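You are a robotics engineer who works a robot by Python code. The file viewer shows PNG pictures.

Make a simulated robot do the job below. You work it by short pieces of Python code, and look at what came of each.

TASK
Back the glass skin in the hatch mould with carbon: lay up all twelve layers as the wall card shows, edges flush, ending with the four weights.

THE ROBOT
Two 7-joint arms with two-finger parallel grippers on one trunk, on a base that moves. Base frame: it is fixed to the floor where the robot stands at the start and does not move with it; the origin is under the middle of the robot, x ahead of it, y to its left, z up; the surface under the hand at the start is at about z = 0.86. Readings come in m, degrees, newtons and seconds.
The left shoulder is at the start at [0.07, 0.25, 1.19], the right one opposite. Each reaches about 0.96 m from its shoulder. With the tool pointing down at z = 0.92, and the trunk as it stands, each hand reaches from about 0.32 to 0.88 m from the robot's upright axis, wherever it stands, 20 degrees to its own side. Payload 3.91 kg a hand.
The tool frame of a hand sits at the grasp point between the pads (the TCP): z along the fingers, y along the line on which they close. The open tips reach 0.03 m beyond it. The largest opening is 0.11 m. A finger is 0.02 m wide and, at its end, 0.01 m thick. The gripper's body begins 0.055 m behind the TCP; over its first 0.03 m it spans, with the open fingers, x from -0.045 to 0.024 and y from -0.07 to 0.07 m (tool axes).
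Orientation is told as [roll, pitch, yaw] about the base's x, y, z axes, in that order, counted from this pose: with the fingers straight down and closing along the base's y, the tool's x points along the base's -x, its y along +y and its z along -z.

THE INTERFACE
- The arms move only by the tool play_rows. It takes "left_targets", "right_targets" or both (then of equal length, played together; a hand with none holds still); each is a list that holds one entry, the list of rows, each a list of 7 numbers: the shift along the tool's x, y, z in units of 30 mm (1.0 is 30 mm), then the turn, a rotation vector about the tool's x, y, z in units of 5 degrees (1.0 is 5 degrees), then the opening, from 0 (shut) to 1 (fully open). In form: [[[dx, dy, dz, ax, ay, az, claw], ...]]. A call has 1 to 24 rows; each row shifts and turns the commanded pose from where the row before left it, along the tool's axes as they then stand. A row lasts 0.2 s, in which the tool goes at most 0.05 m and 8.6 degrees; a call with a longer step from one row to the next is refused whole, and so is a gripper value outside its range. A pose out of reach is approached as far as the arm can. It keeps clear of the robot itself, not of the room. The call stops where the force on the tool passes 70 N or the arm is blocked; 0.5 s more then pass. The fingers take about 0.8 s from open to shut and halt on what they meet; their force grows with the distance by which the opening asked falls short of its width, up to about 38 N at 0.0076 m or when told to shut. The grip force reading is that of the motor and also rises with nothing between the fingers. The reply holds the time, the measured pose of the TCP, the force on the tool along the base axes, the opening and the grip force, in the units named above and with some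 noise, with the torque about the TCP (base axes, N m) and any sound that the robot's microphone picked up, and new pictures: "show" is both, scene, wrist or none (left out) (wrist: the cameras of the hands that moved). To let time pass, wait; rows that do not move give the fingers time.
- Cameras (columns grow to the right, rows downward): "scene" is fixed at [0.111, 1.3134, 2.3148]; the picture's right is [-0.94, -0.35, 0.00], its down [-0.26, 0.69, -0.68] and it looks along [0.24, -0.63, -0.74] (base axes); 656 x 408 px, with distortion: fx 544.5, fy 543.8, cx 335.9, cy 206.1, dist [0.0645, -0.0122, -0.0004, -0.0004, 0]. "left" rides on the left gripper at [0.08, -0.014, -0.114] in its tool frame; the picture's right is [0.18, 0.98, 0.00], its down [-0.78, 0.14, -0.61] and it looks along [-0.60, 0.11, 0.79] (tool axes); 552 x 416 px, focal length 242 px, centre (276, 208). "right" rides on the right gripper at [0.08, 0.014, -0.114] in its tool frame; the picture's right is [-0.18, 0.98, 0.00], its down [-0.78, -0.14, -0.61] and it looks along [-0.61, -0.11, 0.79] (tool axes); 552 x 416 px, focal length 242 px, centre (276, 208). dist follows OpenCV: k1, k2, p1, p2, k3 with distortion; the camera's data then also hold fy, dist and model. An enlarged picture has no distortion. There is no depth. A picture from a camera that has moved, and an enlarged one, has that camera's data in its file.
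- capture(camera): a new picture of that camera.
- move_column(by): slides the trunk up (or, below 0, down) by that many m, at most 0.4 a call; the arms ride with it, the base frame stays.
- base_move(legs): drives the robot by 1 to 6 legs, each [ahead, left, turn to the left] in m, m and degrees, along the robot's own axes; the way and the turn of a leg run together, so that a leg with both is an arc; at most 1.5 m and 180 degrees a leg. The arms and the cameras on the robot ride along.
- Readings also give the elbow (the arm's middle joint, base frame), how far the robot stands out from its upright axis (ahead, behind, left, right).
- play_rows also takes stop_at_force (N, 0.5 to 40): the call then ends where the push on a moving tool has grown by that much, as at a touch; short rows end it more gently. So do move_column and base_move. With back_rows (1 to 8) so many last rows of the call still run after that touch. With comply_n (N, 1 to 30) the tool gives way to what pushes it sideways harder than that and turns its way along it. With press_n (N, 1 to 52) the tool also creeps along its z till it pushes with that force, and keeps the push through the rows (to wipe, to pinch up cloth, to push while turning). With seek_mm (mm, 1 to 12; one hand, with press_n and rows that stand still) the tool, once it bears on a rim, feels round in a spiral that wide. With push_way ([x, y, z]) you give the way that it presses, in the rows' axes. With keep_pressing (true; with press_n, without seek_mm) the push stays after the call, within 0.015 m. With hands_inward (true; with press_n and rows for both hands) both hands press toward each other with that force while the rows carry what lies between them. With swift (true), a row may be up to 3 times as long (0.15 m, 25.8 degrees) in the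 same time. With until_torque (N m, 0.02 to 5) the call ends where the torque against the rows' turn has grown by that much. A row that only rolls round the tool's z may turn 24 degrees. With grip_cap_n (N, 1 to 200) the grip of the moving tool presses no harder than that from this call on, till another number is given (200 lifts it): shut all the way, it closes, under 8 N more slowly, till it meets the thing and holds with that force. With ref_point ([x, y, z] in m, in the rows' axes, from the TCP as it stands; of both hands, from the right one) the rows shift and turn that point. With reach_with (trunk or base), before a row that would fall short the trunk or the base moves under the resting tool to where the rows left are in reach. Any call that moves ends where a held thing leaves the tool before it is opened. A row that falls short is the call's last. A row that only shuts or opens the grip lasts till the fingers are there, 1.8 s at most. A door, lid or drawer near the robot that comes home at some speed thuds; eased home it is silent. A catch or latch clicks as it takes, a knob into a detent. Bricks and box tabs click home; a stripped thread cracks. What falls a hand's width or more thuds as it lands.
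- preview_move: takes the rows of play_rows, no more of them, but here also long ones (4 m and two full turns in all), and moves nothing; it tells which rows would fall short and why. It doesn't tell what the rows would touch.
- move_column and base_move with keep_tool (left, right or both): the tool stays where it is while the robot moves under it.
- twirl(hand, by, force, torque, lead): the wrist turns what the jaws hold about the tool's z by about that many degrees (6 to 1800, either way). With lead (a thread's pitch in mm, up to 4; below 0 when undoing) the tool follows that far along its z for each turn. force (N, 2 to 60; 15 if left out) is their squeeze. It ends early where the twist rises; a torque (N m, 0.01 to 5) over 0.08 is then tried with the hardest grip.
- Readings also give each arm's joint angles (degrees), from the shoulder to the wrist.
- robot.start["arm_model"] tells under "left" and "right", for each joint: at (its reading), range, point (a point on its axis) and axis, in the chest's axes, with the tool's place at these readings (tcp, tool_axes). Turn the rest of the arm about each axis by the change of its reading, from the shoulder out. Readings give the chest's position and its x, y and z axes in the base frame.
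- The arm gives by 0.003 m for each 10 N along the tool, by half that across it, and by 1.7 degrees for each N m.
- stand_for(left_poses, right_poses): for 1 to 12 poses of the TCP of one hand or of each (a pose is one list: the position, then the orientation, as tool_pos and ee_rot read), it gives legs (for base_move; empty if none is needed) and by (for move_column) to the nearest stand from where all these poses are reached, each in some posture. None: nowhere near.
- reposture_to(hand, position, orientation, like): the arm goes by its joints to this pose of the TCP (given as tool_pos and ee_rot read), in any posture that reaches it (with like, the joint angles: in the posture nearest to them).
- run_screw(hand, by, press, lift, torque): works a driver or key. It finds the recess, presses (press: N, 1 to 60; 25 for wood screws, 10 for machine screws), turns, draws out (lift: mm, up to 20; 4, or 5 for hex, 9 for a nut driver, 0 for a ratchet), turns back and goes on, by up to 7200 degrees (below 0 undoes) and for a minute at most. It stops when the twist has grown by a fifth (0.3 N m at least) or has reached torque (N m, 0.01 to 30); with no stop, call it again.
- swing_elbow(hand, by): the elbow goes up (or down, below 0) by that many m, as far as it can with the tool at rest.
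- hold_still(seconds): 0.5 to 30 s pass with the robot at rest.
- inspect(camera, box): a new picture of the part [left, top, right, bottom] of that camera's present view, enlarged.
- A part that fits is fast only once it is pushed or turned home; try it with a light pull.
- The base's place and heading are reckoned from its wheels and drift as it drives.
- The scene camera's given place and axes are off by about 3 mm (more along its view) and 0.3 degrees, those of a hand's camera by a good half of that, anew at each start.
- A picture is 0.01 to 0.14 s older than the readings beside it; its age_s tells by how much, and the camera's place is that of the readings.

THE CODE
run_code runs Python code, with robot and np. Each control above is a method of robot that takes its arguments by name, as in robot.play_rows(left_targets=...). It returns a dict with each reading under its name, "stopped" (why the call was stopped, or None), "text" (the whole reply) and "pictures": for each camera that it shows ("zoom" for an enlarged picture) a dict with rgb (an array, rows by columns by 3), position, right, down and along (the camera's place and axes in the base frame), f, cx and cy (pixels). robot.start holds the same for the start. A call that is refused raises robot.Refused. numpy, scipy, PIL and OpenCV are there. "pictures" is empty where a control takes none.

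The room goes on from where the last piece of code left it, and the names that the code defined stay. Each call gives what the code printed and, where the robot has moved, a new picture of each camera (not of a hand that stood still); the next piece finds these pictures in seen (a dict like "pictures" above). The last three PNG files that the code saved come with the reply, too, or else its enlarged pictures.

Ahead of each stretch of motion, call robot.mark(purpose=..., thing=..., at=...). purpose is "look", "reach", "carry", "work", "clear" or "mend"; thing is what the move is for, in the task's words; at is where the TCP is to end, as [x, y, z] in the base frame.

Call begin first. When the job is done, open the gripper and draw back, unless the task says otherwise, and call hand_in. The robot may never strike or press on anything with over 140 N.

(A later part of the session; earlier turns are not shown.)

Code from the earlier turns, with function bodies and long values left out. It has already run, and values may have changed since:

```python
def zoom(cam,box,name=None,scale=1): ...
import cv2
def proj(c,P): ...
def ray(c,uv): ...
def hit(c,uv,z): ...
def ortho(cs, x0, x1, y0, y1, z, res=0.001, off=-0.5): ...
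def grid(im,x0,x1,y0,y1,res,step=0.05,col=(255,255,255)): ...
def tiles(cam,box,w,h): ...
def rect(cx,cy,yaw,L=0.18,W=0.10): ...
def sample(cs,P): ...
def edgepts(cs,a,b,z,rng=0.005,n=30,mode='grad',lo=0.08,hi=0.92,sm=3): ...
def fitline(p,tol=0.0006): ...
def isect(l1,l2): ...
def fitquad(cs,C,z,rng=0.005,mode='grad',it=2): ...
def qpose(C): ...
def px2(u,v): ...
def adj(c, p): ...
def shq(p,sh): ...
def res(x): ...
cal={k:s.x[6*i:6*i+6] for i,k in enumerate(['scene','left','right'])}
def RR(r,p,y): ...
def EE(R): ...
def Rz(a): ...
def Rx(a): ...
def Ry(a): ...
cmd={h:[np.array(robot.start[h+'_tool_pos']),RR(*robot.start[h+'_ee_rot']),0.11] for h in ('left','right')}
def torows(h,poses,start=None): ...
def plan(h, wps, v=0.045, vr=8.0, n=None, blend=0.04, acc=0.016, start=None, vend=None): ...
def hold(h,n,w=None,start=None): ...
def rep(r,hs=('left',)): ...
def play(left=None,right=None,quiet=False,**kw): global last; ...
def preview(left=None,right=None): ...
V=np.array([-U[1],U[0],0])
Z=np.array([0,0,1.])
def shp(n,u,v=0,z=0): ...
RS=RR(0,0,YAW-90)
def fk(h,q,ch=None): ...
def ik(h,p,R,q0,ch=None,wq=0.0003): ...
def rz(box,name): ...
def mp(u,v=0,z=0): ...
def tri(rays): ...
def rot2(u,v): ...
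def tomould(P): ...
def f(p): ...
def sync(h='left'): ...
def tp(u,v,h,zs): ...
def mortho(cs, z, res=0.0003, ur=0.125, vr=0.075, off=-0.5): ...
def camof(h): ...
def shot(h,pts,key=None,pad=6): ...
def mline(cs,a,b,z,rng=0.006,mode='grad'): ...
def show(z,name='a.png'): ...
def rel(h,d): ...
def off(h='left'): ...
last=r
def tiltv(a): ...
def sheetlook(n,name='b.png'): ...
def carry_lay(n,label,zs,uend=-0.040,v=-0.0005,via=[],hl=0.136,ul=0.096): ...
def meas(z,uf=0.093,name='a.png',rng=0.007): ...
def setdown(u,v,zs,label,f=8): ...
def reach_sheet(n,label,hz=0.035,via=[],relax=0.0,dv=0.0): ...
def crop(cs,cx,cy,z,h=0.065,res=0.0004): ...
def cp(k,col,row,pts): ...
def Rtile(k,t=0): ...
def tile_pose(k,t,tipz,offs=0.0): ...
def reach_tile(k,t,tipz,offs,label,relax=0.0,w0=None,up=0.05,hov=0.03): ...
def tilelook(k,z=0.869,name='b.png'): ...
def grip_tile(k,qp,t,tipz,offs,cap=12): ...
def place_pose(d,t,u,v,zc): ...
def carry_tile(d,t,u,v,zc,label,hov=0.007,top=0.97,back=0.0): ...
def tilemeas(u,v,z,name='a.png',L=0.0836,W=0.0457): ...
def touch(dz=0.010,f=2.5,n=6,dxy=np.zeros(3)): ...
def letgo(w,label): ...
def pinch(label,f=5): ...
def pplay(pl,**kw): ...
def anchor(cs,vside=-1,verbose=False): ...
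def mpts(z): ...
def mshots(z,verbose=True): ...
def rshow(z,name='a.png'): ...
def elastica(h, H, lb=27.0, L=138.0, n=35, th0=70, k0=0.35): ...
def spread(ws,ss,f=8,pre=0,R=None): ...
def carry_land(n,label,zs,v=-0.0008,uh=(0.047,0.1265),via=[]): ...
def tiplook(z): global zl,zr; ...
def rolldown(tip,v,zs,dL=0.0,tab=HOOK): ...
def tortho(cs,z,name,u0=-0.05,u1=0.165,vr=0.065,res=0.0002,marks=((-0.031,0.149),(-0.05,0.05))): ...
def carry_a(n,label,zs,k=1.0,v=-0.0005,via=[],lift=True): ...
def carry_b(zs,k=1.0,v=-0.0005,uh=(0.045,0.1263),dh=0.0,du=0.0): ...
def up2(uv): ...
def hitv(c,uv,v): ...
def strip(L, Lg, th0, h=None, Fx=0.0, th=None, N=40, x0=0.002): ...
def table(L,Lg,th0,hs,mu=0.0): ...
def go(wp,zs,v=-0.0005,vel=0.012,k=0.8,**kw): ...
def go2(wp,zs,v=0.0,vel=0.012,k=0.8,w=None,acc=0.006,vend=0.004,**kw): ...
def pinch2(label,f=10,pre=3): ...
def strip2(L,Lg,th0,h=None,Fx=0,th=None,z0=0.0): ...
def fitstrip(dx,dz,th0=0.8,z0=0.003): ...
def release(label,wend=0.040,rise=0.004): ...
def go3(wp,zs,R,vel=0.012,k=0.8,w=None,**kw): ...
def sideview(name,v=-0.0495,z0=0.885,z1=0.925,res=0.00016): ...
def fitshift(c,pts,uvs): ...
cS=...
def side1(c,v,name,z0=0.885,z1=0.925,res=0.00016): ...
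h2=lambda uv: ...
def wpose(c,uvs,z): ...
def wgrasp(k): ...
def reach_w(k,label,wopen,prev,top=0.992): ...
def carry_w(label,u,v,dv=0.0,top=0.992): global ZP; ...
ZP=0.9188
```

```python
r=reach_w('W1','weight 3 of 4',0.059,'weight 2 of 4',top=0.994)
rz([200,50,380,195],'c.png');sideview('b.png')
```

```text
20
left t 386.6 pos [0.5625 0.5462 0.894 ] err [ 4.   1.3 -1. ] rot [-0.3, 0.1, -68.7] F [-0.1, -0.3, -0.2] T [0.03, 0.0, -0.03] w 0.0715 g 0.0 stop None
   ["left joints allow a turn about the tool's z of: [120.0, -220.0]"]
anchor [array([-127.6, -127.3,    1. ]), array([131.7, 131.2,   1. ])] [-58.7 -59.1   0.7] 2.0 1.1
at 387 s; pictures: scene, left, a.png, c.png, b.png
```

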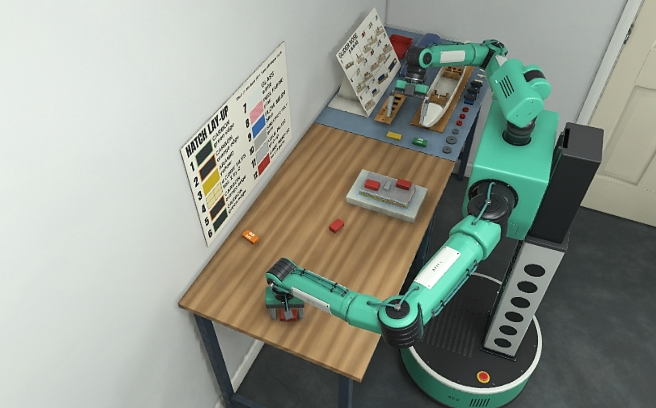

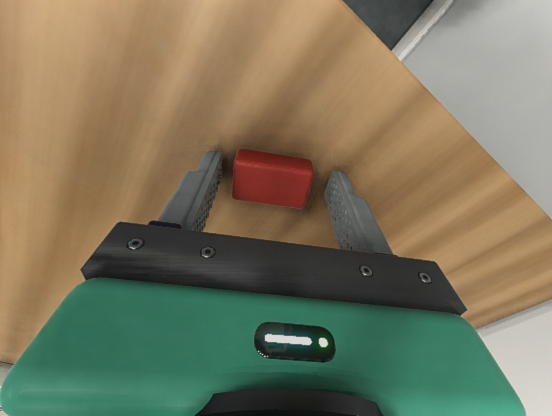

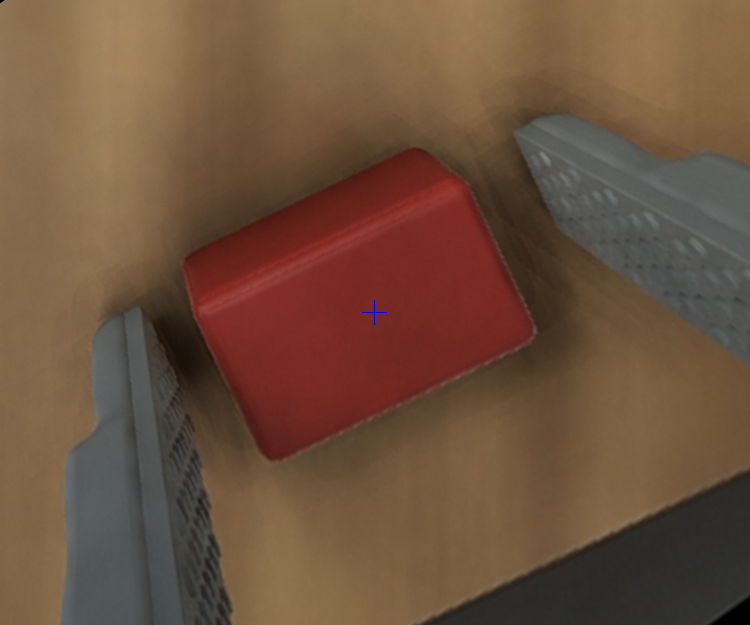

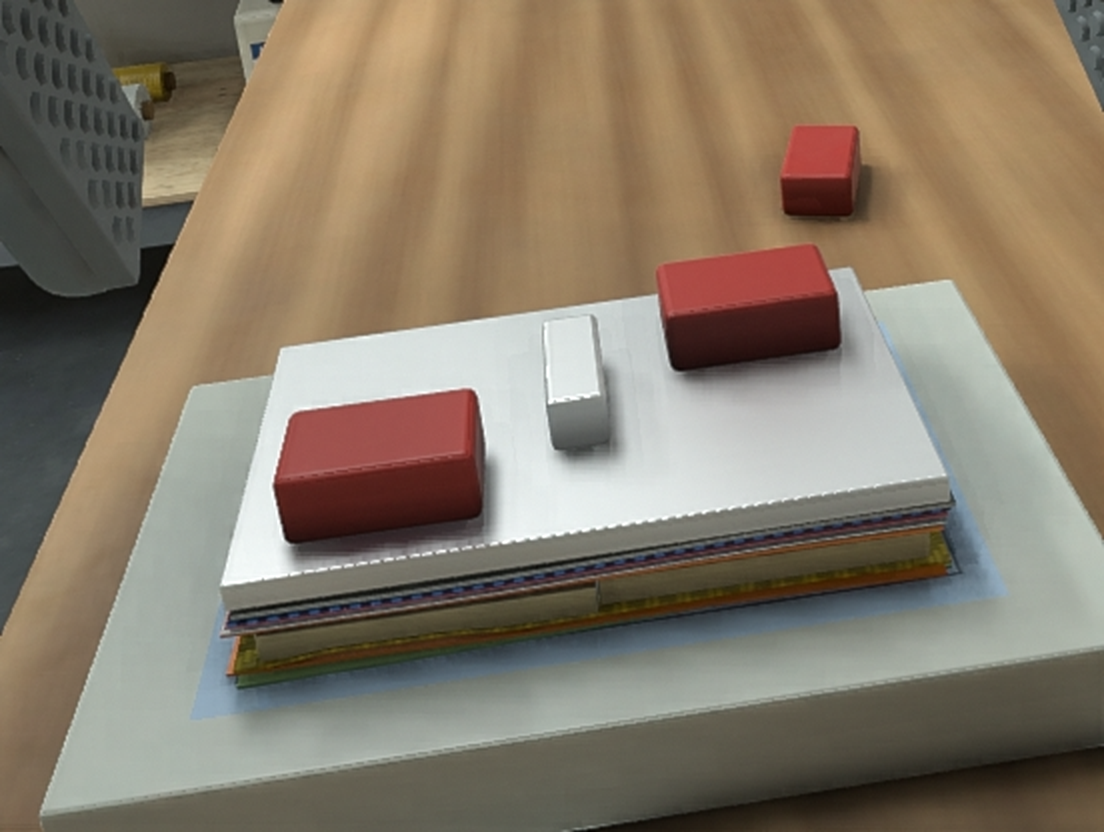

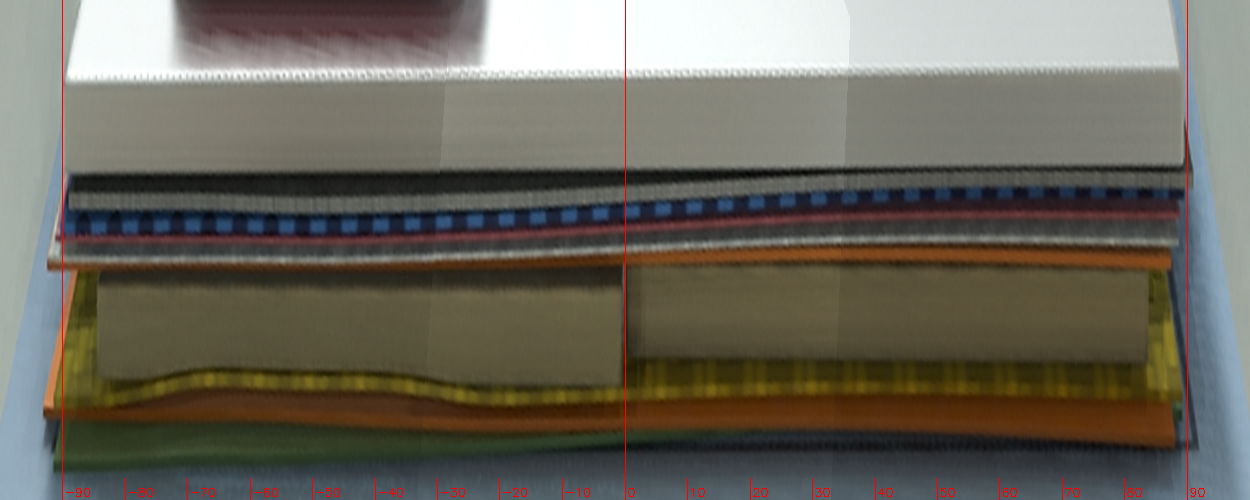

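```python
ZP=0.9186
r=carry_w('weight 3 of 4',0.051,-0.025,dv=-0.0003,top=0.994)
rz([200,50,380,195],'a.png')
```

```text
left t 387.8 pos [0.5613 0.5455 0.8952] err [2.8 0.6 0.2] rot [-0.3, 0.1, -68.7] F [-0.2, 0.9, 0.0] T [0.05, -0.02, 0.0] w 0.0499 g 22.3 stop None
   ["left joints allow a turn about the tool's z of: [120.0, -220.0]"]
22
left t 393.2 pos [ 0.4741 -0.0691  0.961 ] err [-0.5  1.3  1.2] rot [0.1, -0.1, -93.7] F [0.1, -0.1, -2.2] T [-0.03, -0.01, -0.01] w 0.0494 g 22.8 stop None
   ["left joints allow a turn about the tool's z of: [170.0, -170.0]"]
left t 394.4 pos [ 0.4743 -0.0694  0.9519] err [-0.9  1.4  1.5] rot [0.0, 0.0, -93.8] F [-0.5, 0.3, -0.1] T [0.05, 0.05, 0.0] w 0.0494 g 23.3 stop None
   ["left joints allow a turn about the tool's z of: [170.0, -170.0]"]
TCP [ 0.0495 -0.0247  0.9519] bottom 0.9177
at 394 s; pictures: scene, left, a.png
```

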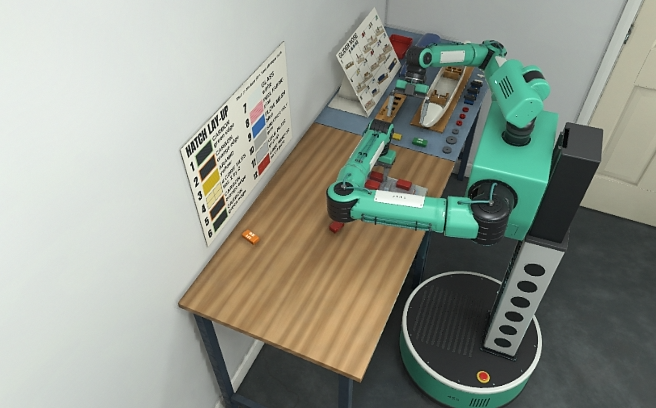

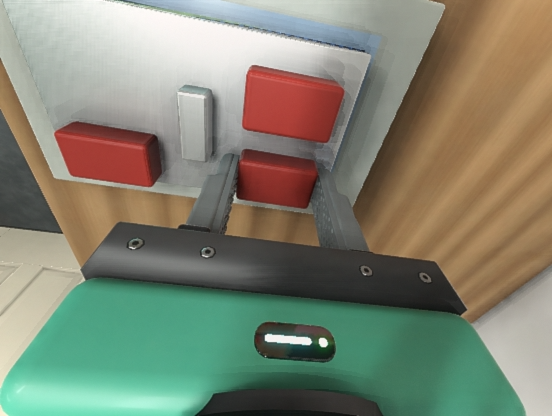

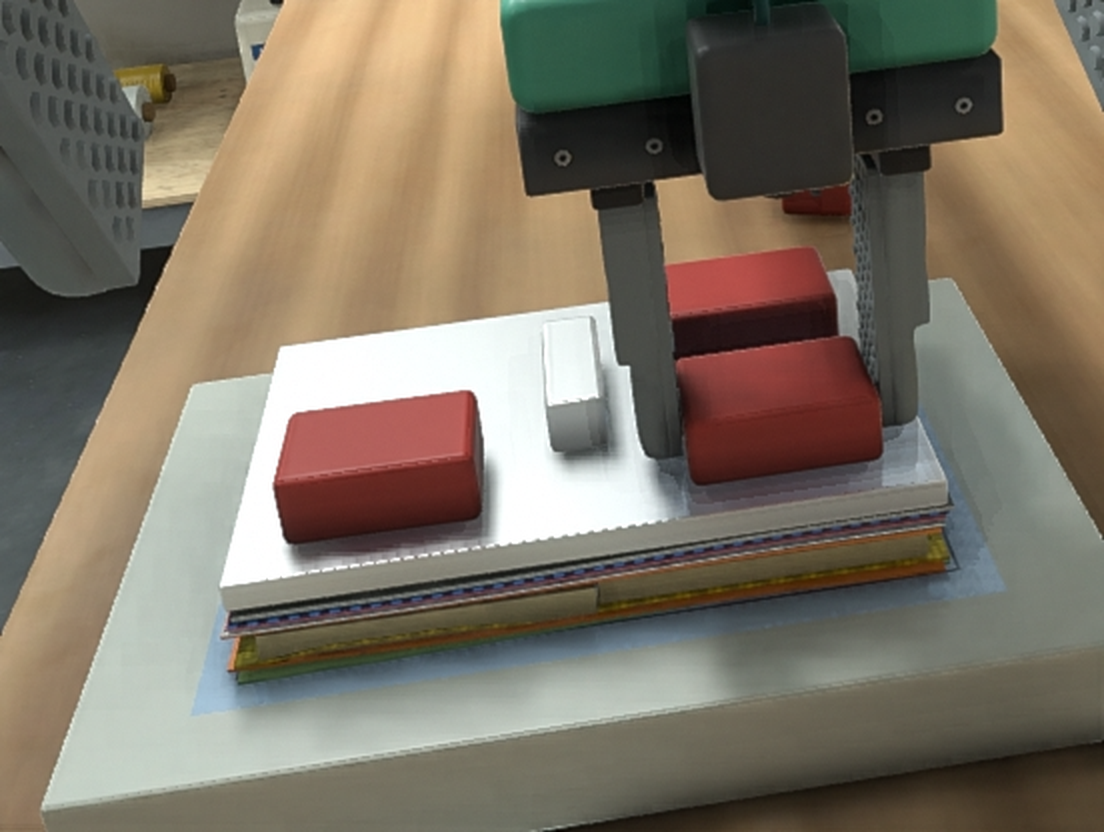

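```python
r=reach_w('W4','weight 4 of 4',0.059,'weight 3 of 4',top=0.996)
rz([200,50,380,195],'c.png')
```

```text
16
left t 398.8 pos [0.5502 0.1556 0.8951] err [2.1 2.2 0.1] rot [-0.2, 0.3, -21.9] F [-0.6, 0.1, 0.2] T [-0.01, -0.04, -0.01] w 0.0723 g 0.0 stop None
   ["left joints allow a turn about the tool's z of: [210.0, -130.0]"]
at 399 s; pictures: scene, left, a.png, c.png
```

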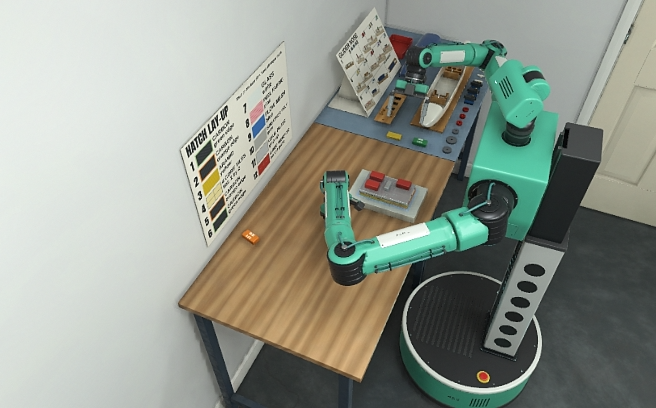

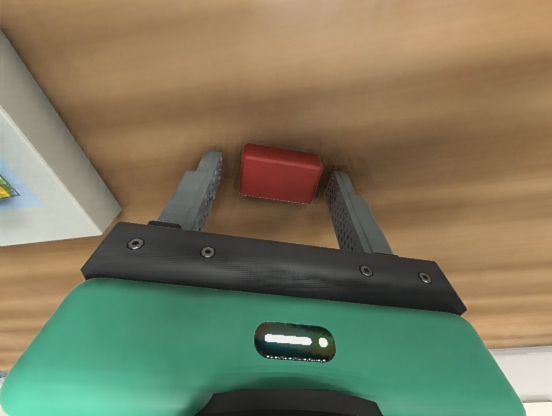

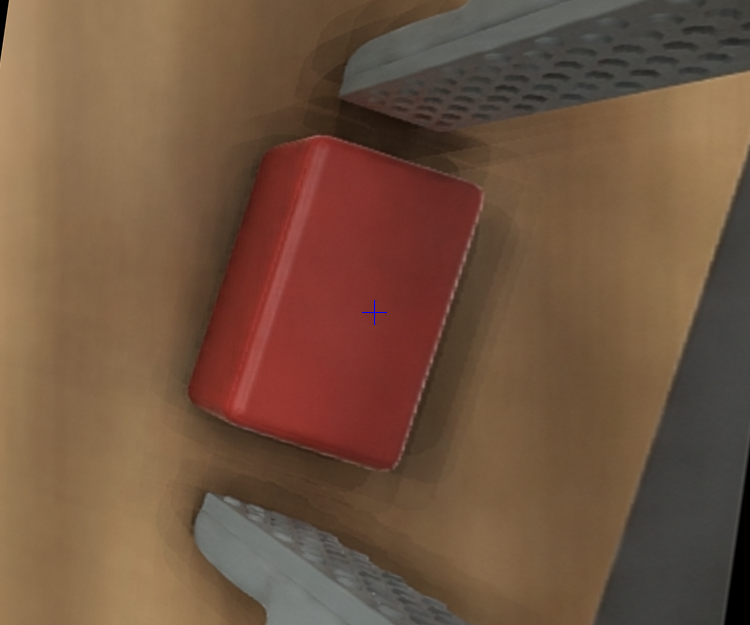

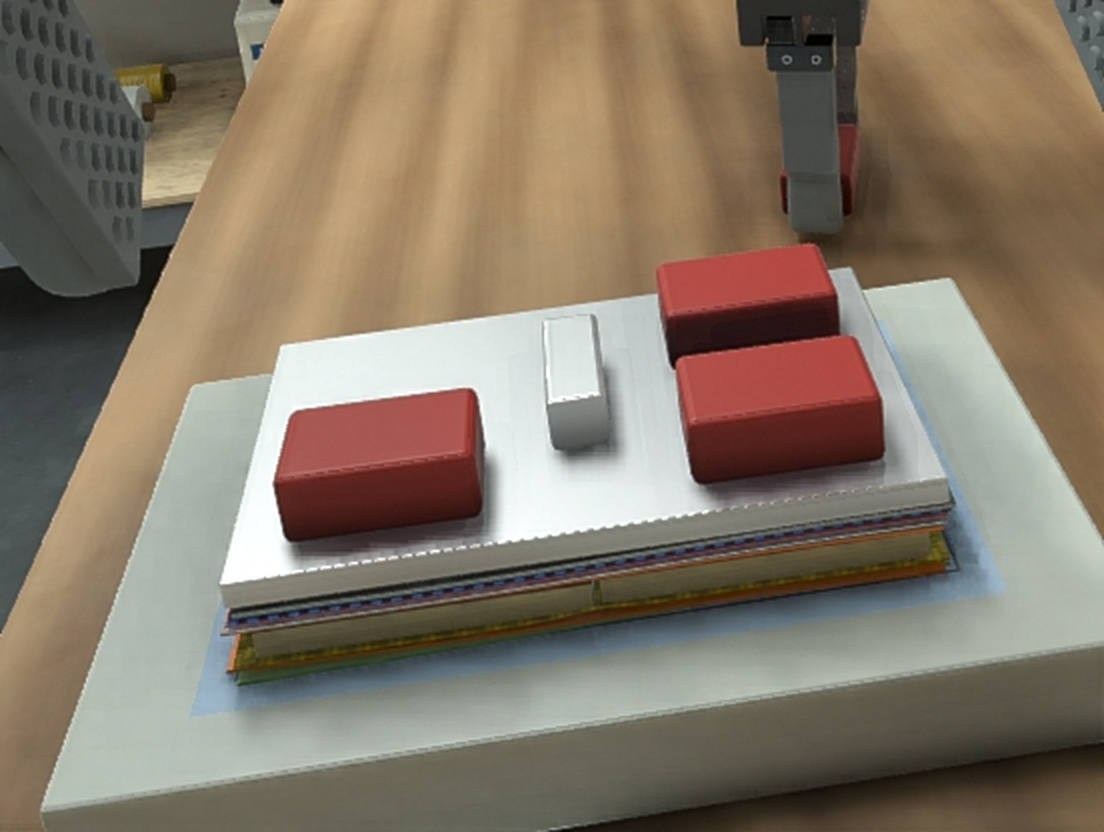

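```python
ZP=0.9184
r=carry_w('weight 4 of 4',-0.051,0.025,dv=0.0027,top=0.994)
rz([200,50,380,195],'a.png');sideview('b.png')
```

```text
left t 400.1 pos [0.5498 0.1557 0.8954] err [1.7 2.3 0.4] rot [0.0, 0.0, -21.6] F [1.0, -0.3, 2.1] T [0.03, -0.06, 0.04] w 0.0496 g 22.7 stop None
   ["left joints allow a turn about the tool's z of: [210.0, -130.0]"]
19
left t 404.3 pos [ 0.376  -0.0144  0.9616] err [0.4 3.  1.8] rot [-0.2, -0.1, -93.8] F [-0.3, 0.1, -2.6] T [-0.04, 0.0, -0.02] w 0.0496 g 23.0 stop None
   ["left joints allow a turn about the tool's z of: [180.0, -160.0]"]
left t 405.4 pos [ 0.3757 -0.0172  0.954 ] err [0.5 2.3 4.2] rot [0.0, -0.2, -93.6] F [0.6, -2.7, 5.1] T [-0.02, -0.16, -0.03] w 0.0496 g 22.6 stop None
   ["left joints allow a turn about the tool's z of: [180.0, -160.0]"]
TCP [-0.0521  0.0215  0.954 ] bottom 0.9196
anchor [array([-128.8, -128.8,    1. ]), array([130.9, 130.6,   1. ])] [-57.5 -57.2   1. ] 1.0 2.6
at 406 s; pictures: scene, left, a.png, b.png
```

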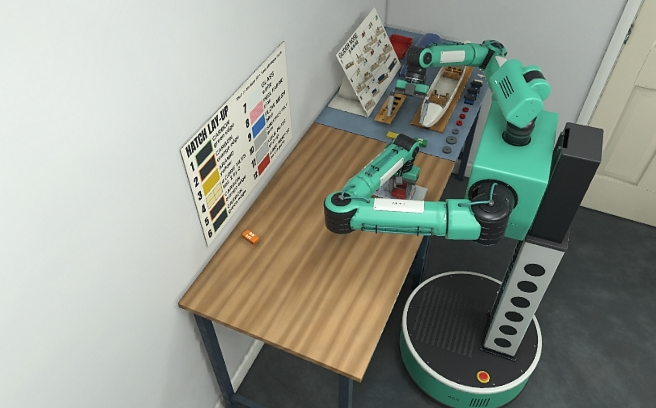

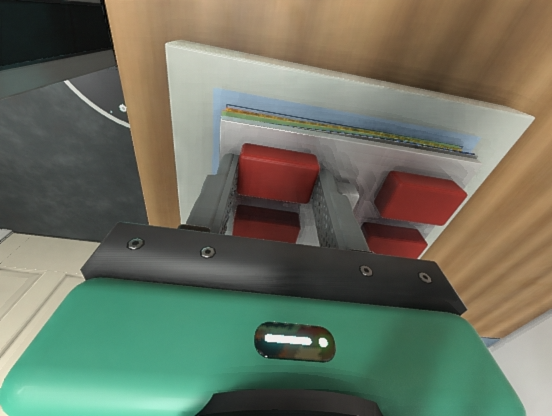

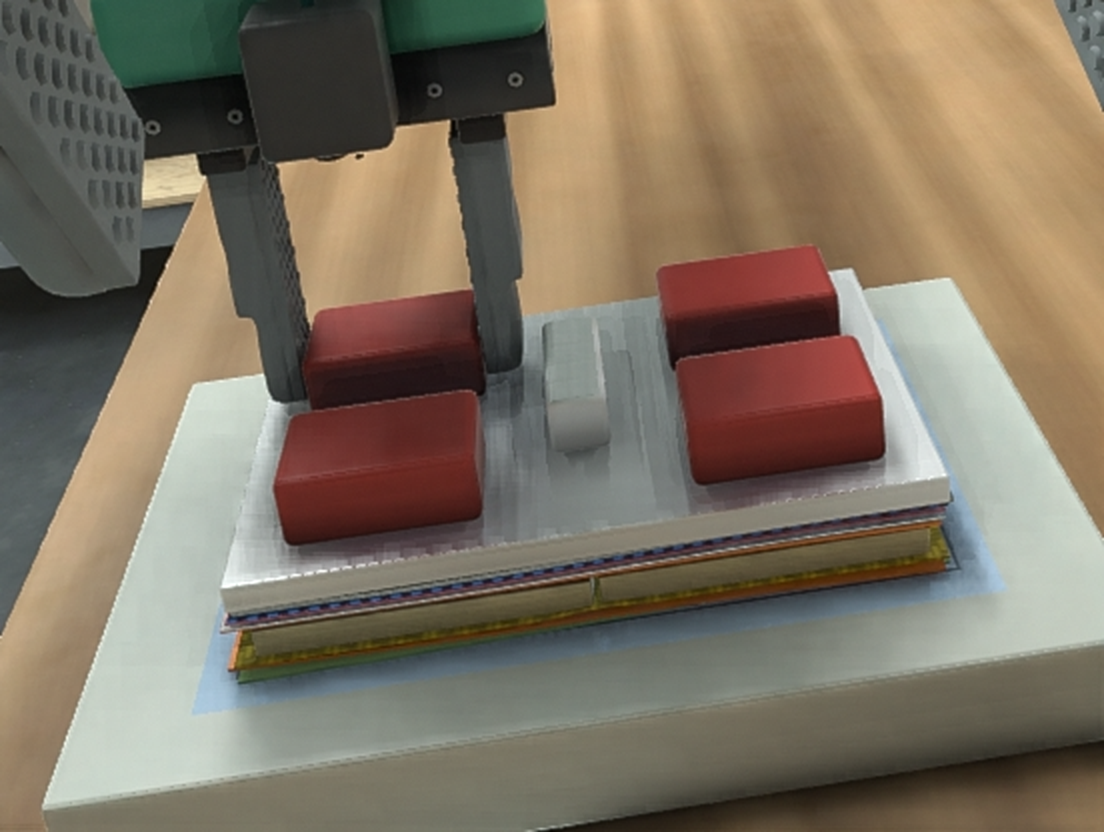

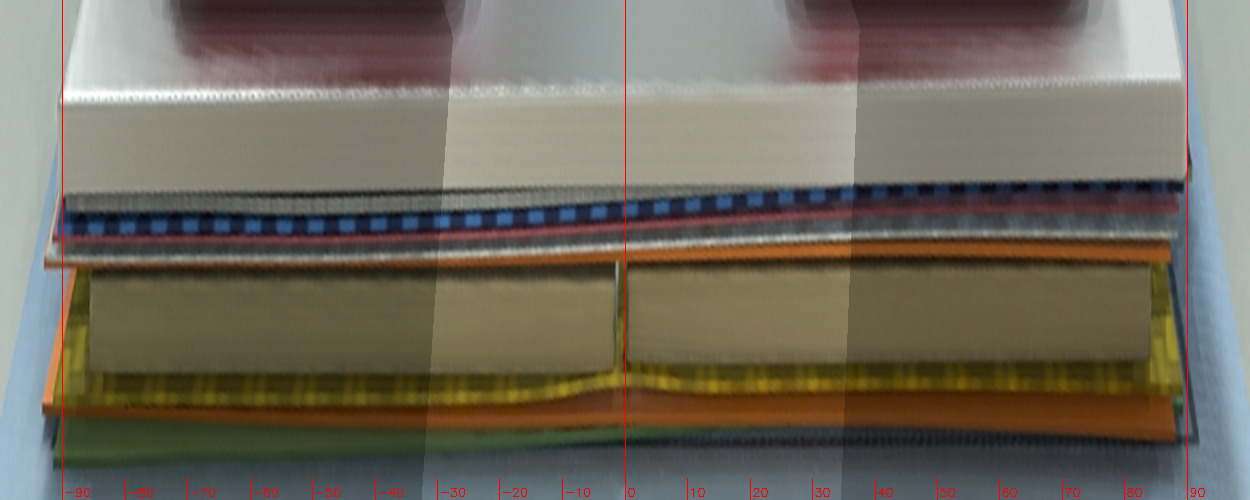

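```python
p=cmd['left'][0].copy();m=np.array(last['left_tool_pos'])
end=np.array([0.47,0.25,1.05])
robot.mark(purpose='clear',thing='weight 4 of 4, and the finished lay-up',at=end.tolist())
p1=p+np.r_[(m-p)[:2]*0.5,0.002]
r=play(left=[(p1,RS,0.0),(p1,RS,0.060)],quiet=True)
pl=plan('left',[(np.r_[p1[:2],1.01],RS,0.062),(end,RS,0.11)],v=0.04,acc=0.012,blend=0.025,vend=0.01)
r=play(left=pl)
sideview('b.png')
zs_=zoom('scene',[350,165,428,215],'c.png',2)
c=adj(zs_,cal['scene']);c['position']=cS['position'];side1(c,0.049,'a.png')
```

```text
left t 409.5 pos [0.4721 0.2514 1.05  ] err [2.1 1.4 0. ] rot [-0.3, -0.1, -93.7] F [0.5, -0.5, 0.2] T [-0.02, 0.02, 0.0] w 0.1098 g 0.1 stop None
   ["left joints allow a turn about the tool's z of: [140.0, -200.0]"]
anchor [array([-130.8, -130.9,    1. ]), array([129.7, 129.4,   1. ])] [-58.  -57.9   0.6] -0.7 2.0
at 409 s; pictures: scene, left, b.png, c.png, a.png
```

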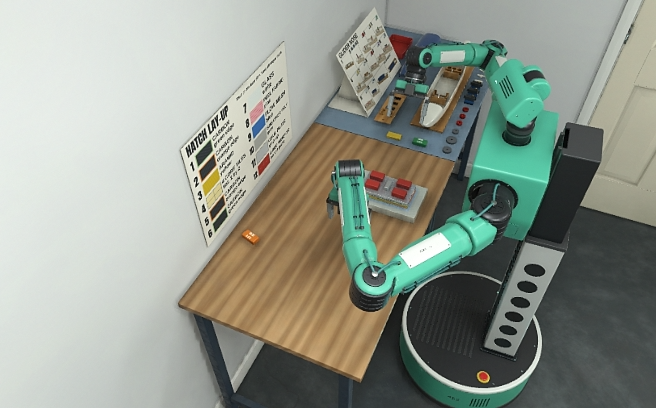

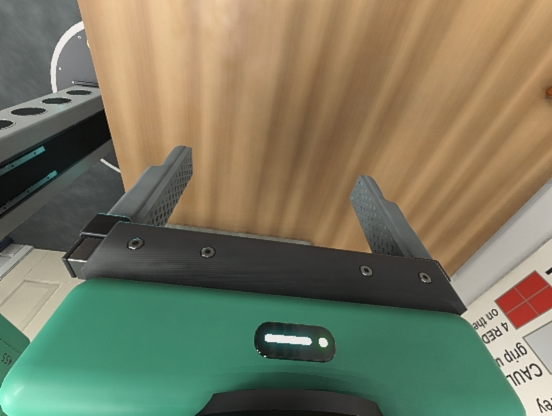

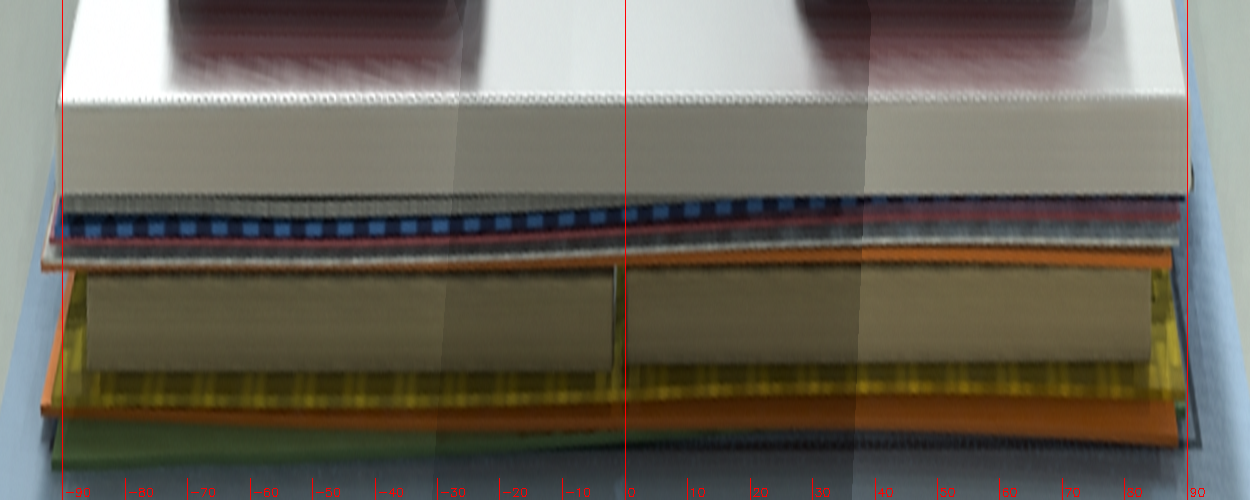

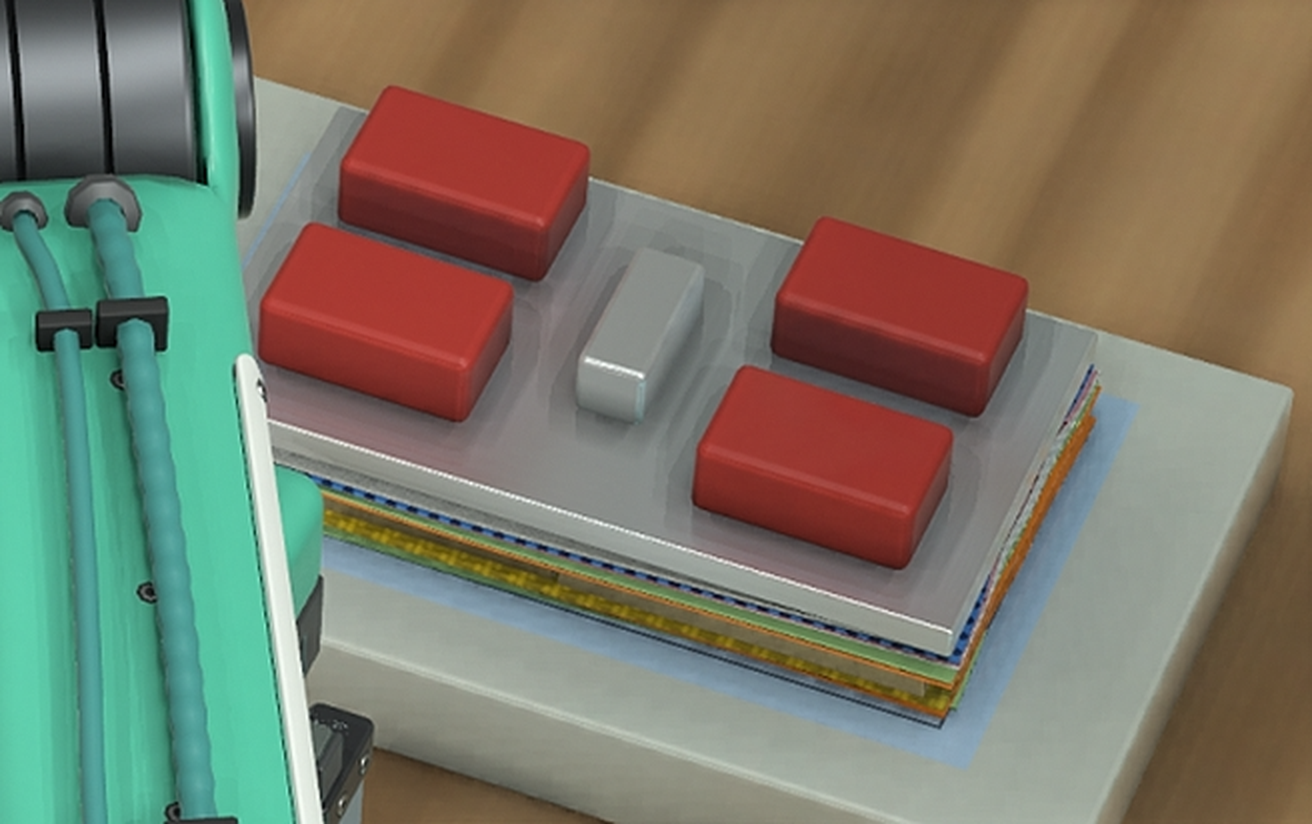

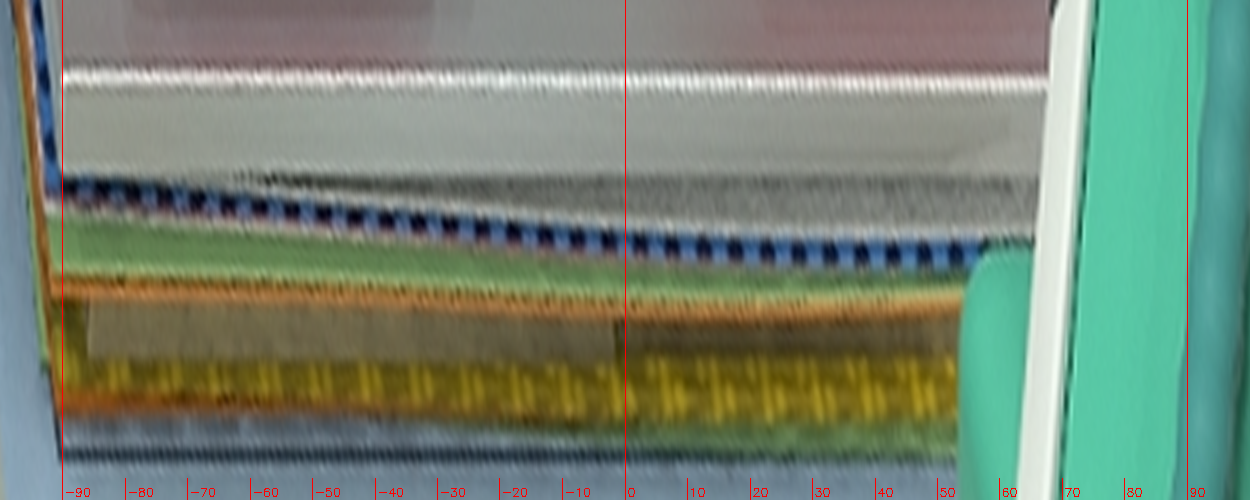

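```python
def platepose():
    z=zoom('scene',[350,165,428,215]);return z
z1=zoom('scene',[372,175,422,212]);
r1=rz([200,50,380,195],'a.png')
robot.hold_still(seconds=8)
z2=zoom('scene',[372,175,422,212],'c.png',2)
r2=rz([200,50,380,195],'a.png')
g=lambda a:cv2.cvtColor(a,cv2.COLOR_RGB2GRAY).astype(np.float32)
H,W=z1['rgb'].shape[:2]
print('plate shift px',cv2.phaseCorrelate(g(z1['rgb'])[40:260,150:520],g(z2['rgb'])[40:260,150:520]),'f',z1['f'])
print('mean diff',np.abs(g(z1['rgb'])-g(z2['rgb'])).mean())
sideview('b.png')
zz=adj(r2,cal['rightP']);zz['position']=anchor(shot('right',mpts(0.90),'rightP'),-1,True)[0]['position']
```

```text
plate shift px ((0.5092378888034261, 0.5195972540213205), 0.9815326324688947) f 6051.5
mean diff 0.9023206
anchor [array([-130.8, -130.9,    1. ]), array([129.6, 129.4,   1. ])] [-58.4 -57.4   0.6] -0.7 2.1
anchor [array([-130.8, -130.9,    1. ]), array([129.6, 129.4,   1. ])] [-58.6 -57.4   0.5] -0.7 0
at 417 s; pictures: scene, c.png, a.png, b.png
```

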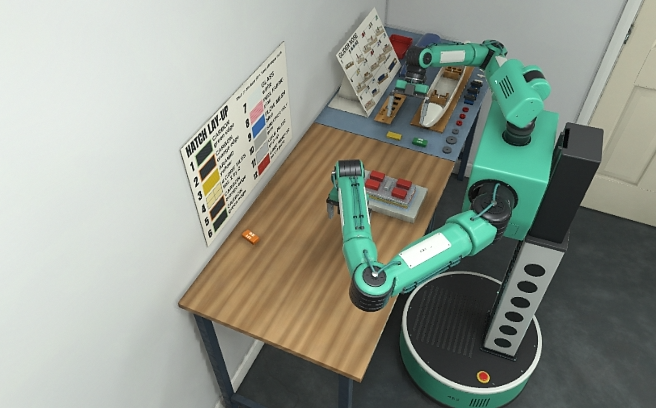

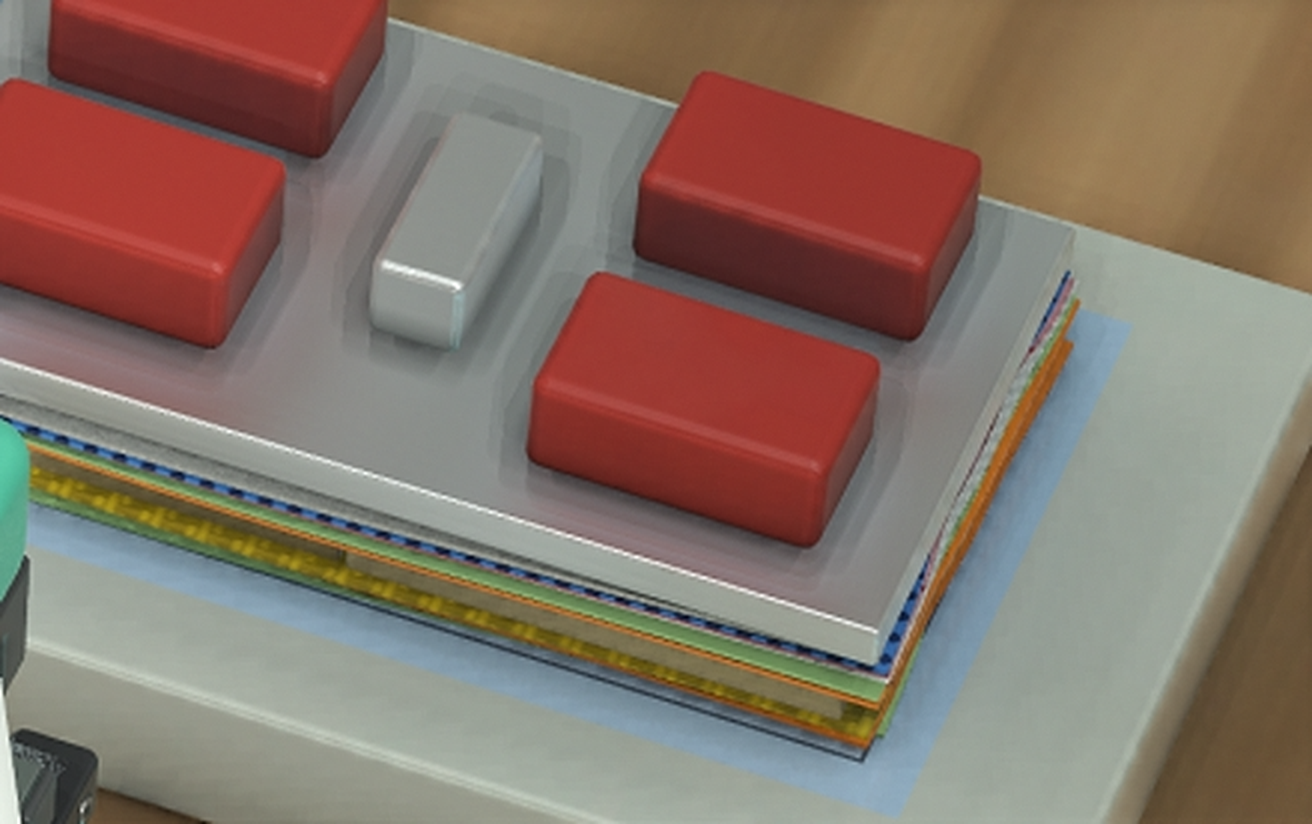

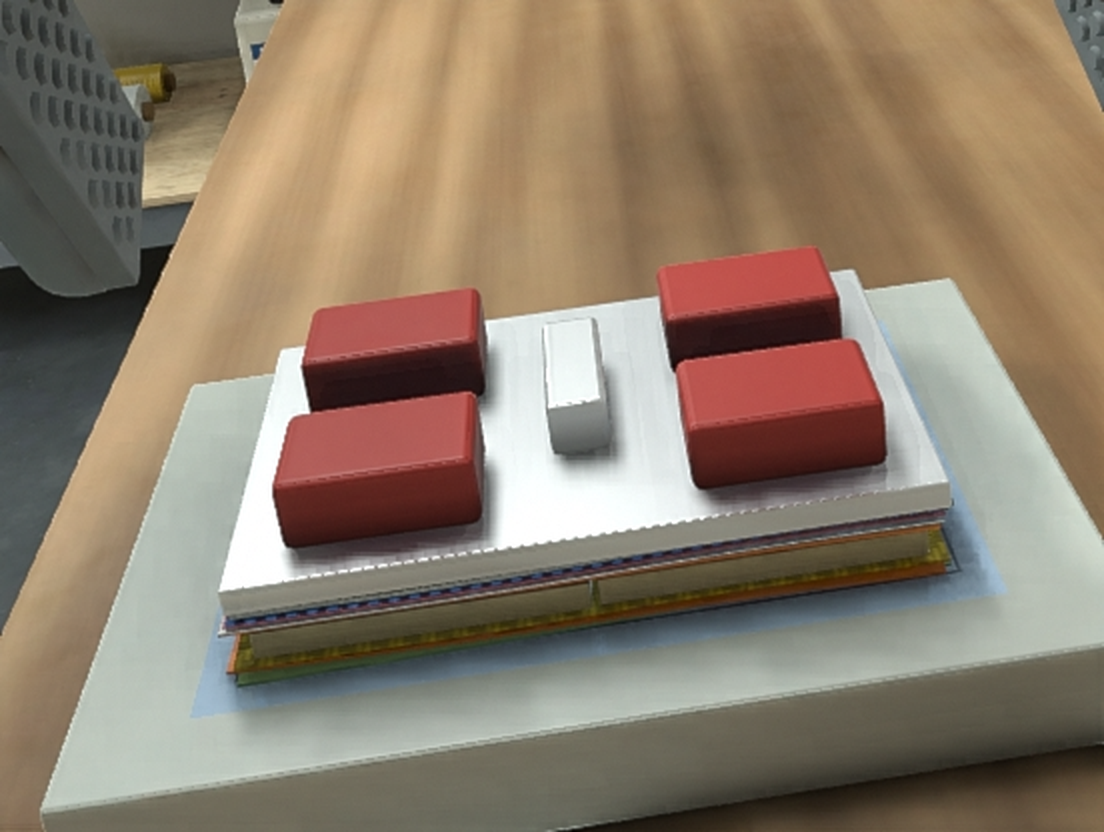

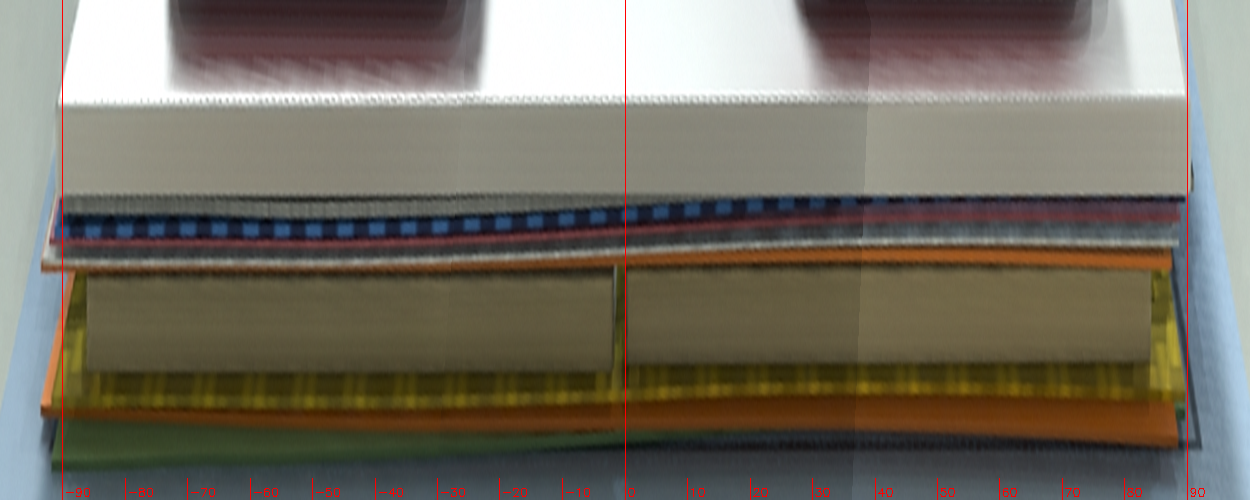

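```python
zz['position']=zz['position']-0.0018*V
c=adj(zs_,cal['scene']);c['position']=cS['position']
for n,a,b in [('near right',(1097,328),(220,591)),('near left',(951,633),(280,349)),('far right',(339,107),(948,482))]:
    P,e=tri([(c,h2(a)),(zz,up2(b))]);print(n,np.round(1000*tomould(P),1),e)
print('far left',np.round(1000*tomould(hit(zz,up2((854,269)),0.919)),1))
print(last['left_width'],last['right_width'],last['left_tool_pos'],last['right_tool_pos'])
```

```text
near right [-89.6 -51.5 918.8] [np.float64(0.0), np.float64(0.0)]
near left [-90.5  49.2 918.8] [np.float64(0.4), np.float64(0.4)]
far right [ 89.7 -50.1 917.9] [np.float64(0.2), np.float64(0.2)]
far left [ 89.9  48.7 919. ]
0.1098 0.11 [0.4721, 0.2514, 1.05] [0.4297, -0.2401, 1.1101]
at 417 s; pictures: none, as the robot has not moved
```

Request:
hand_in()

```text
Handed in.
```

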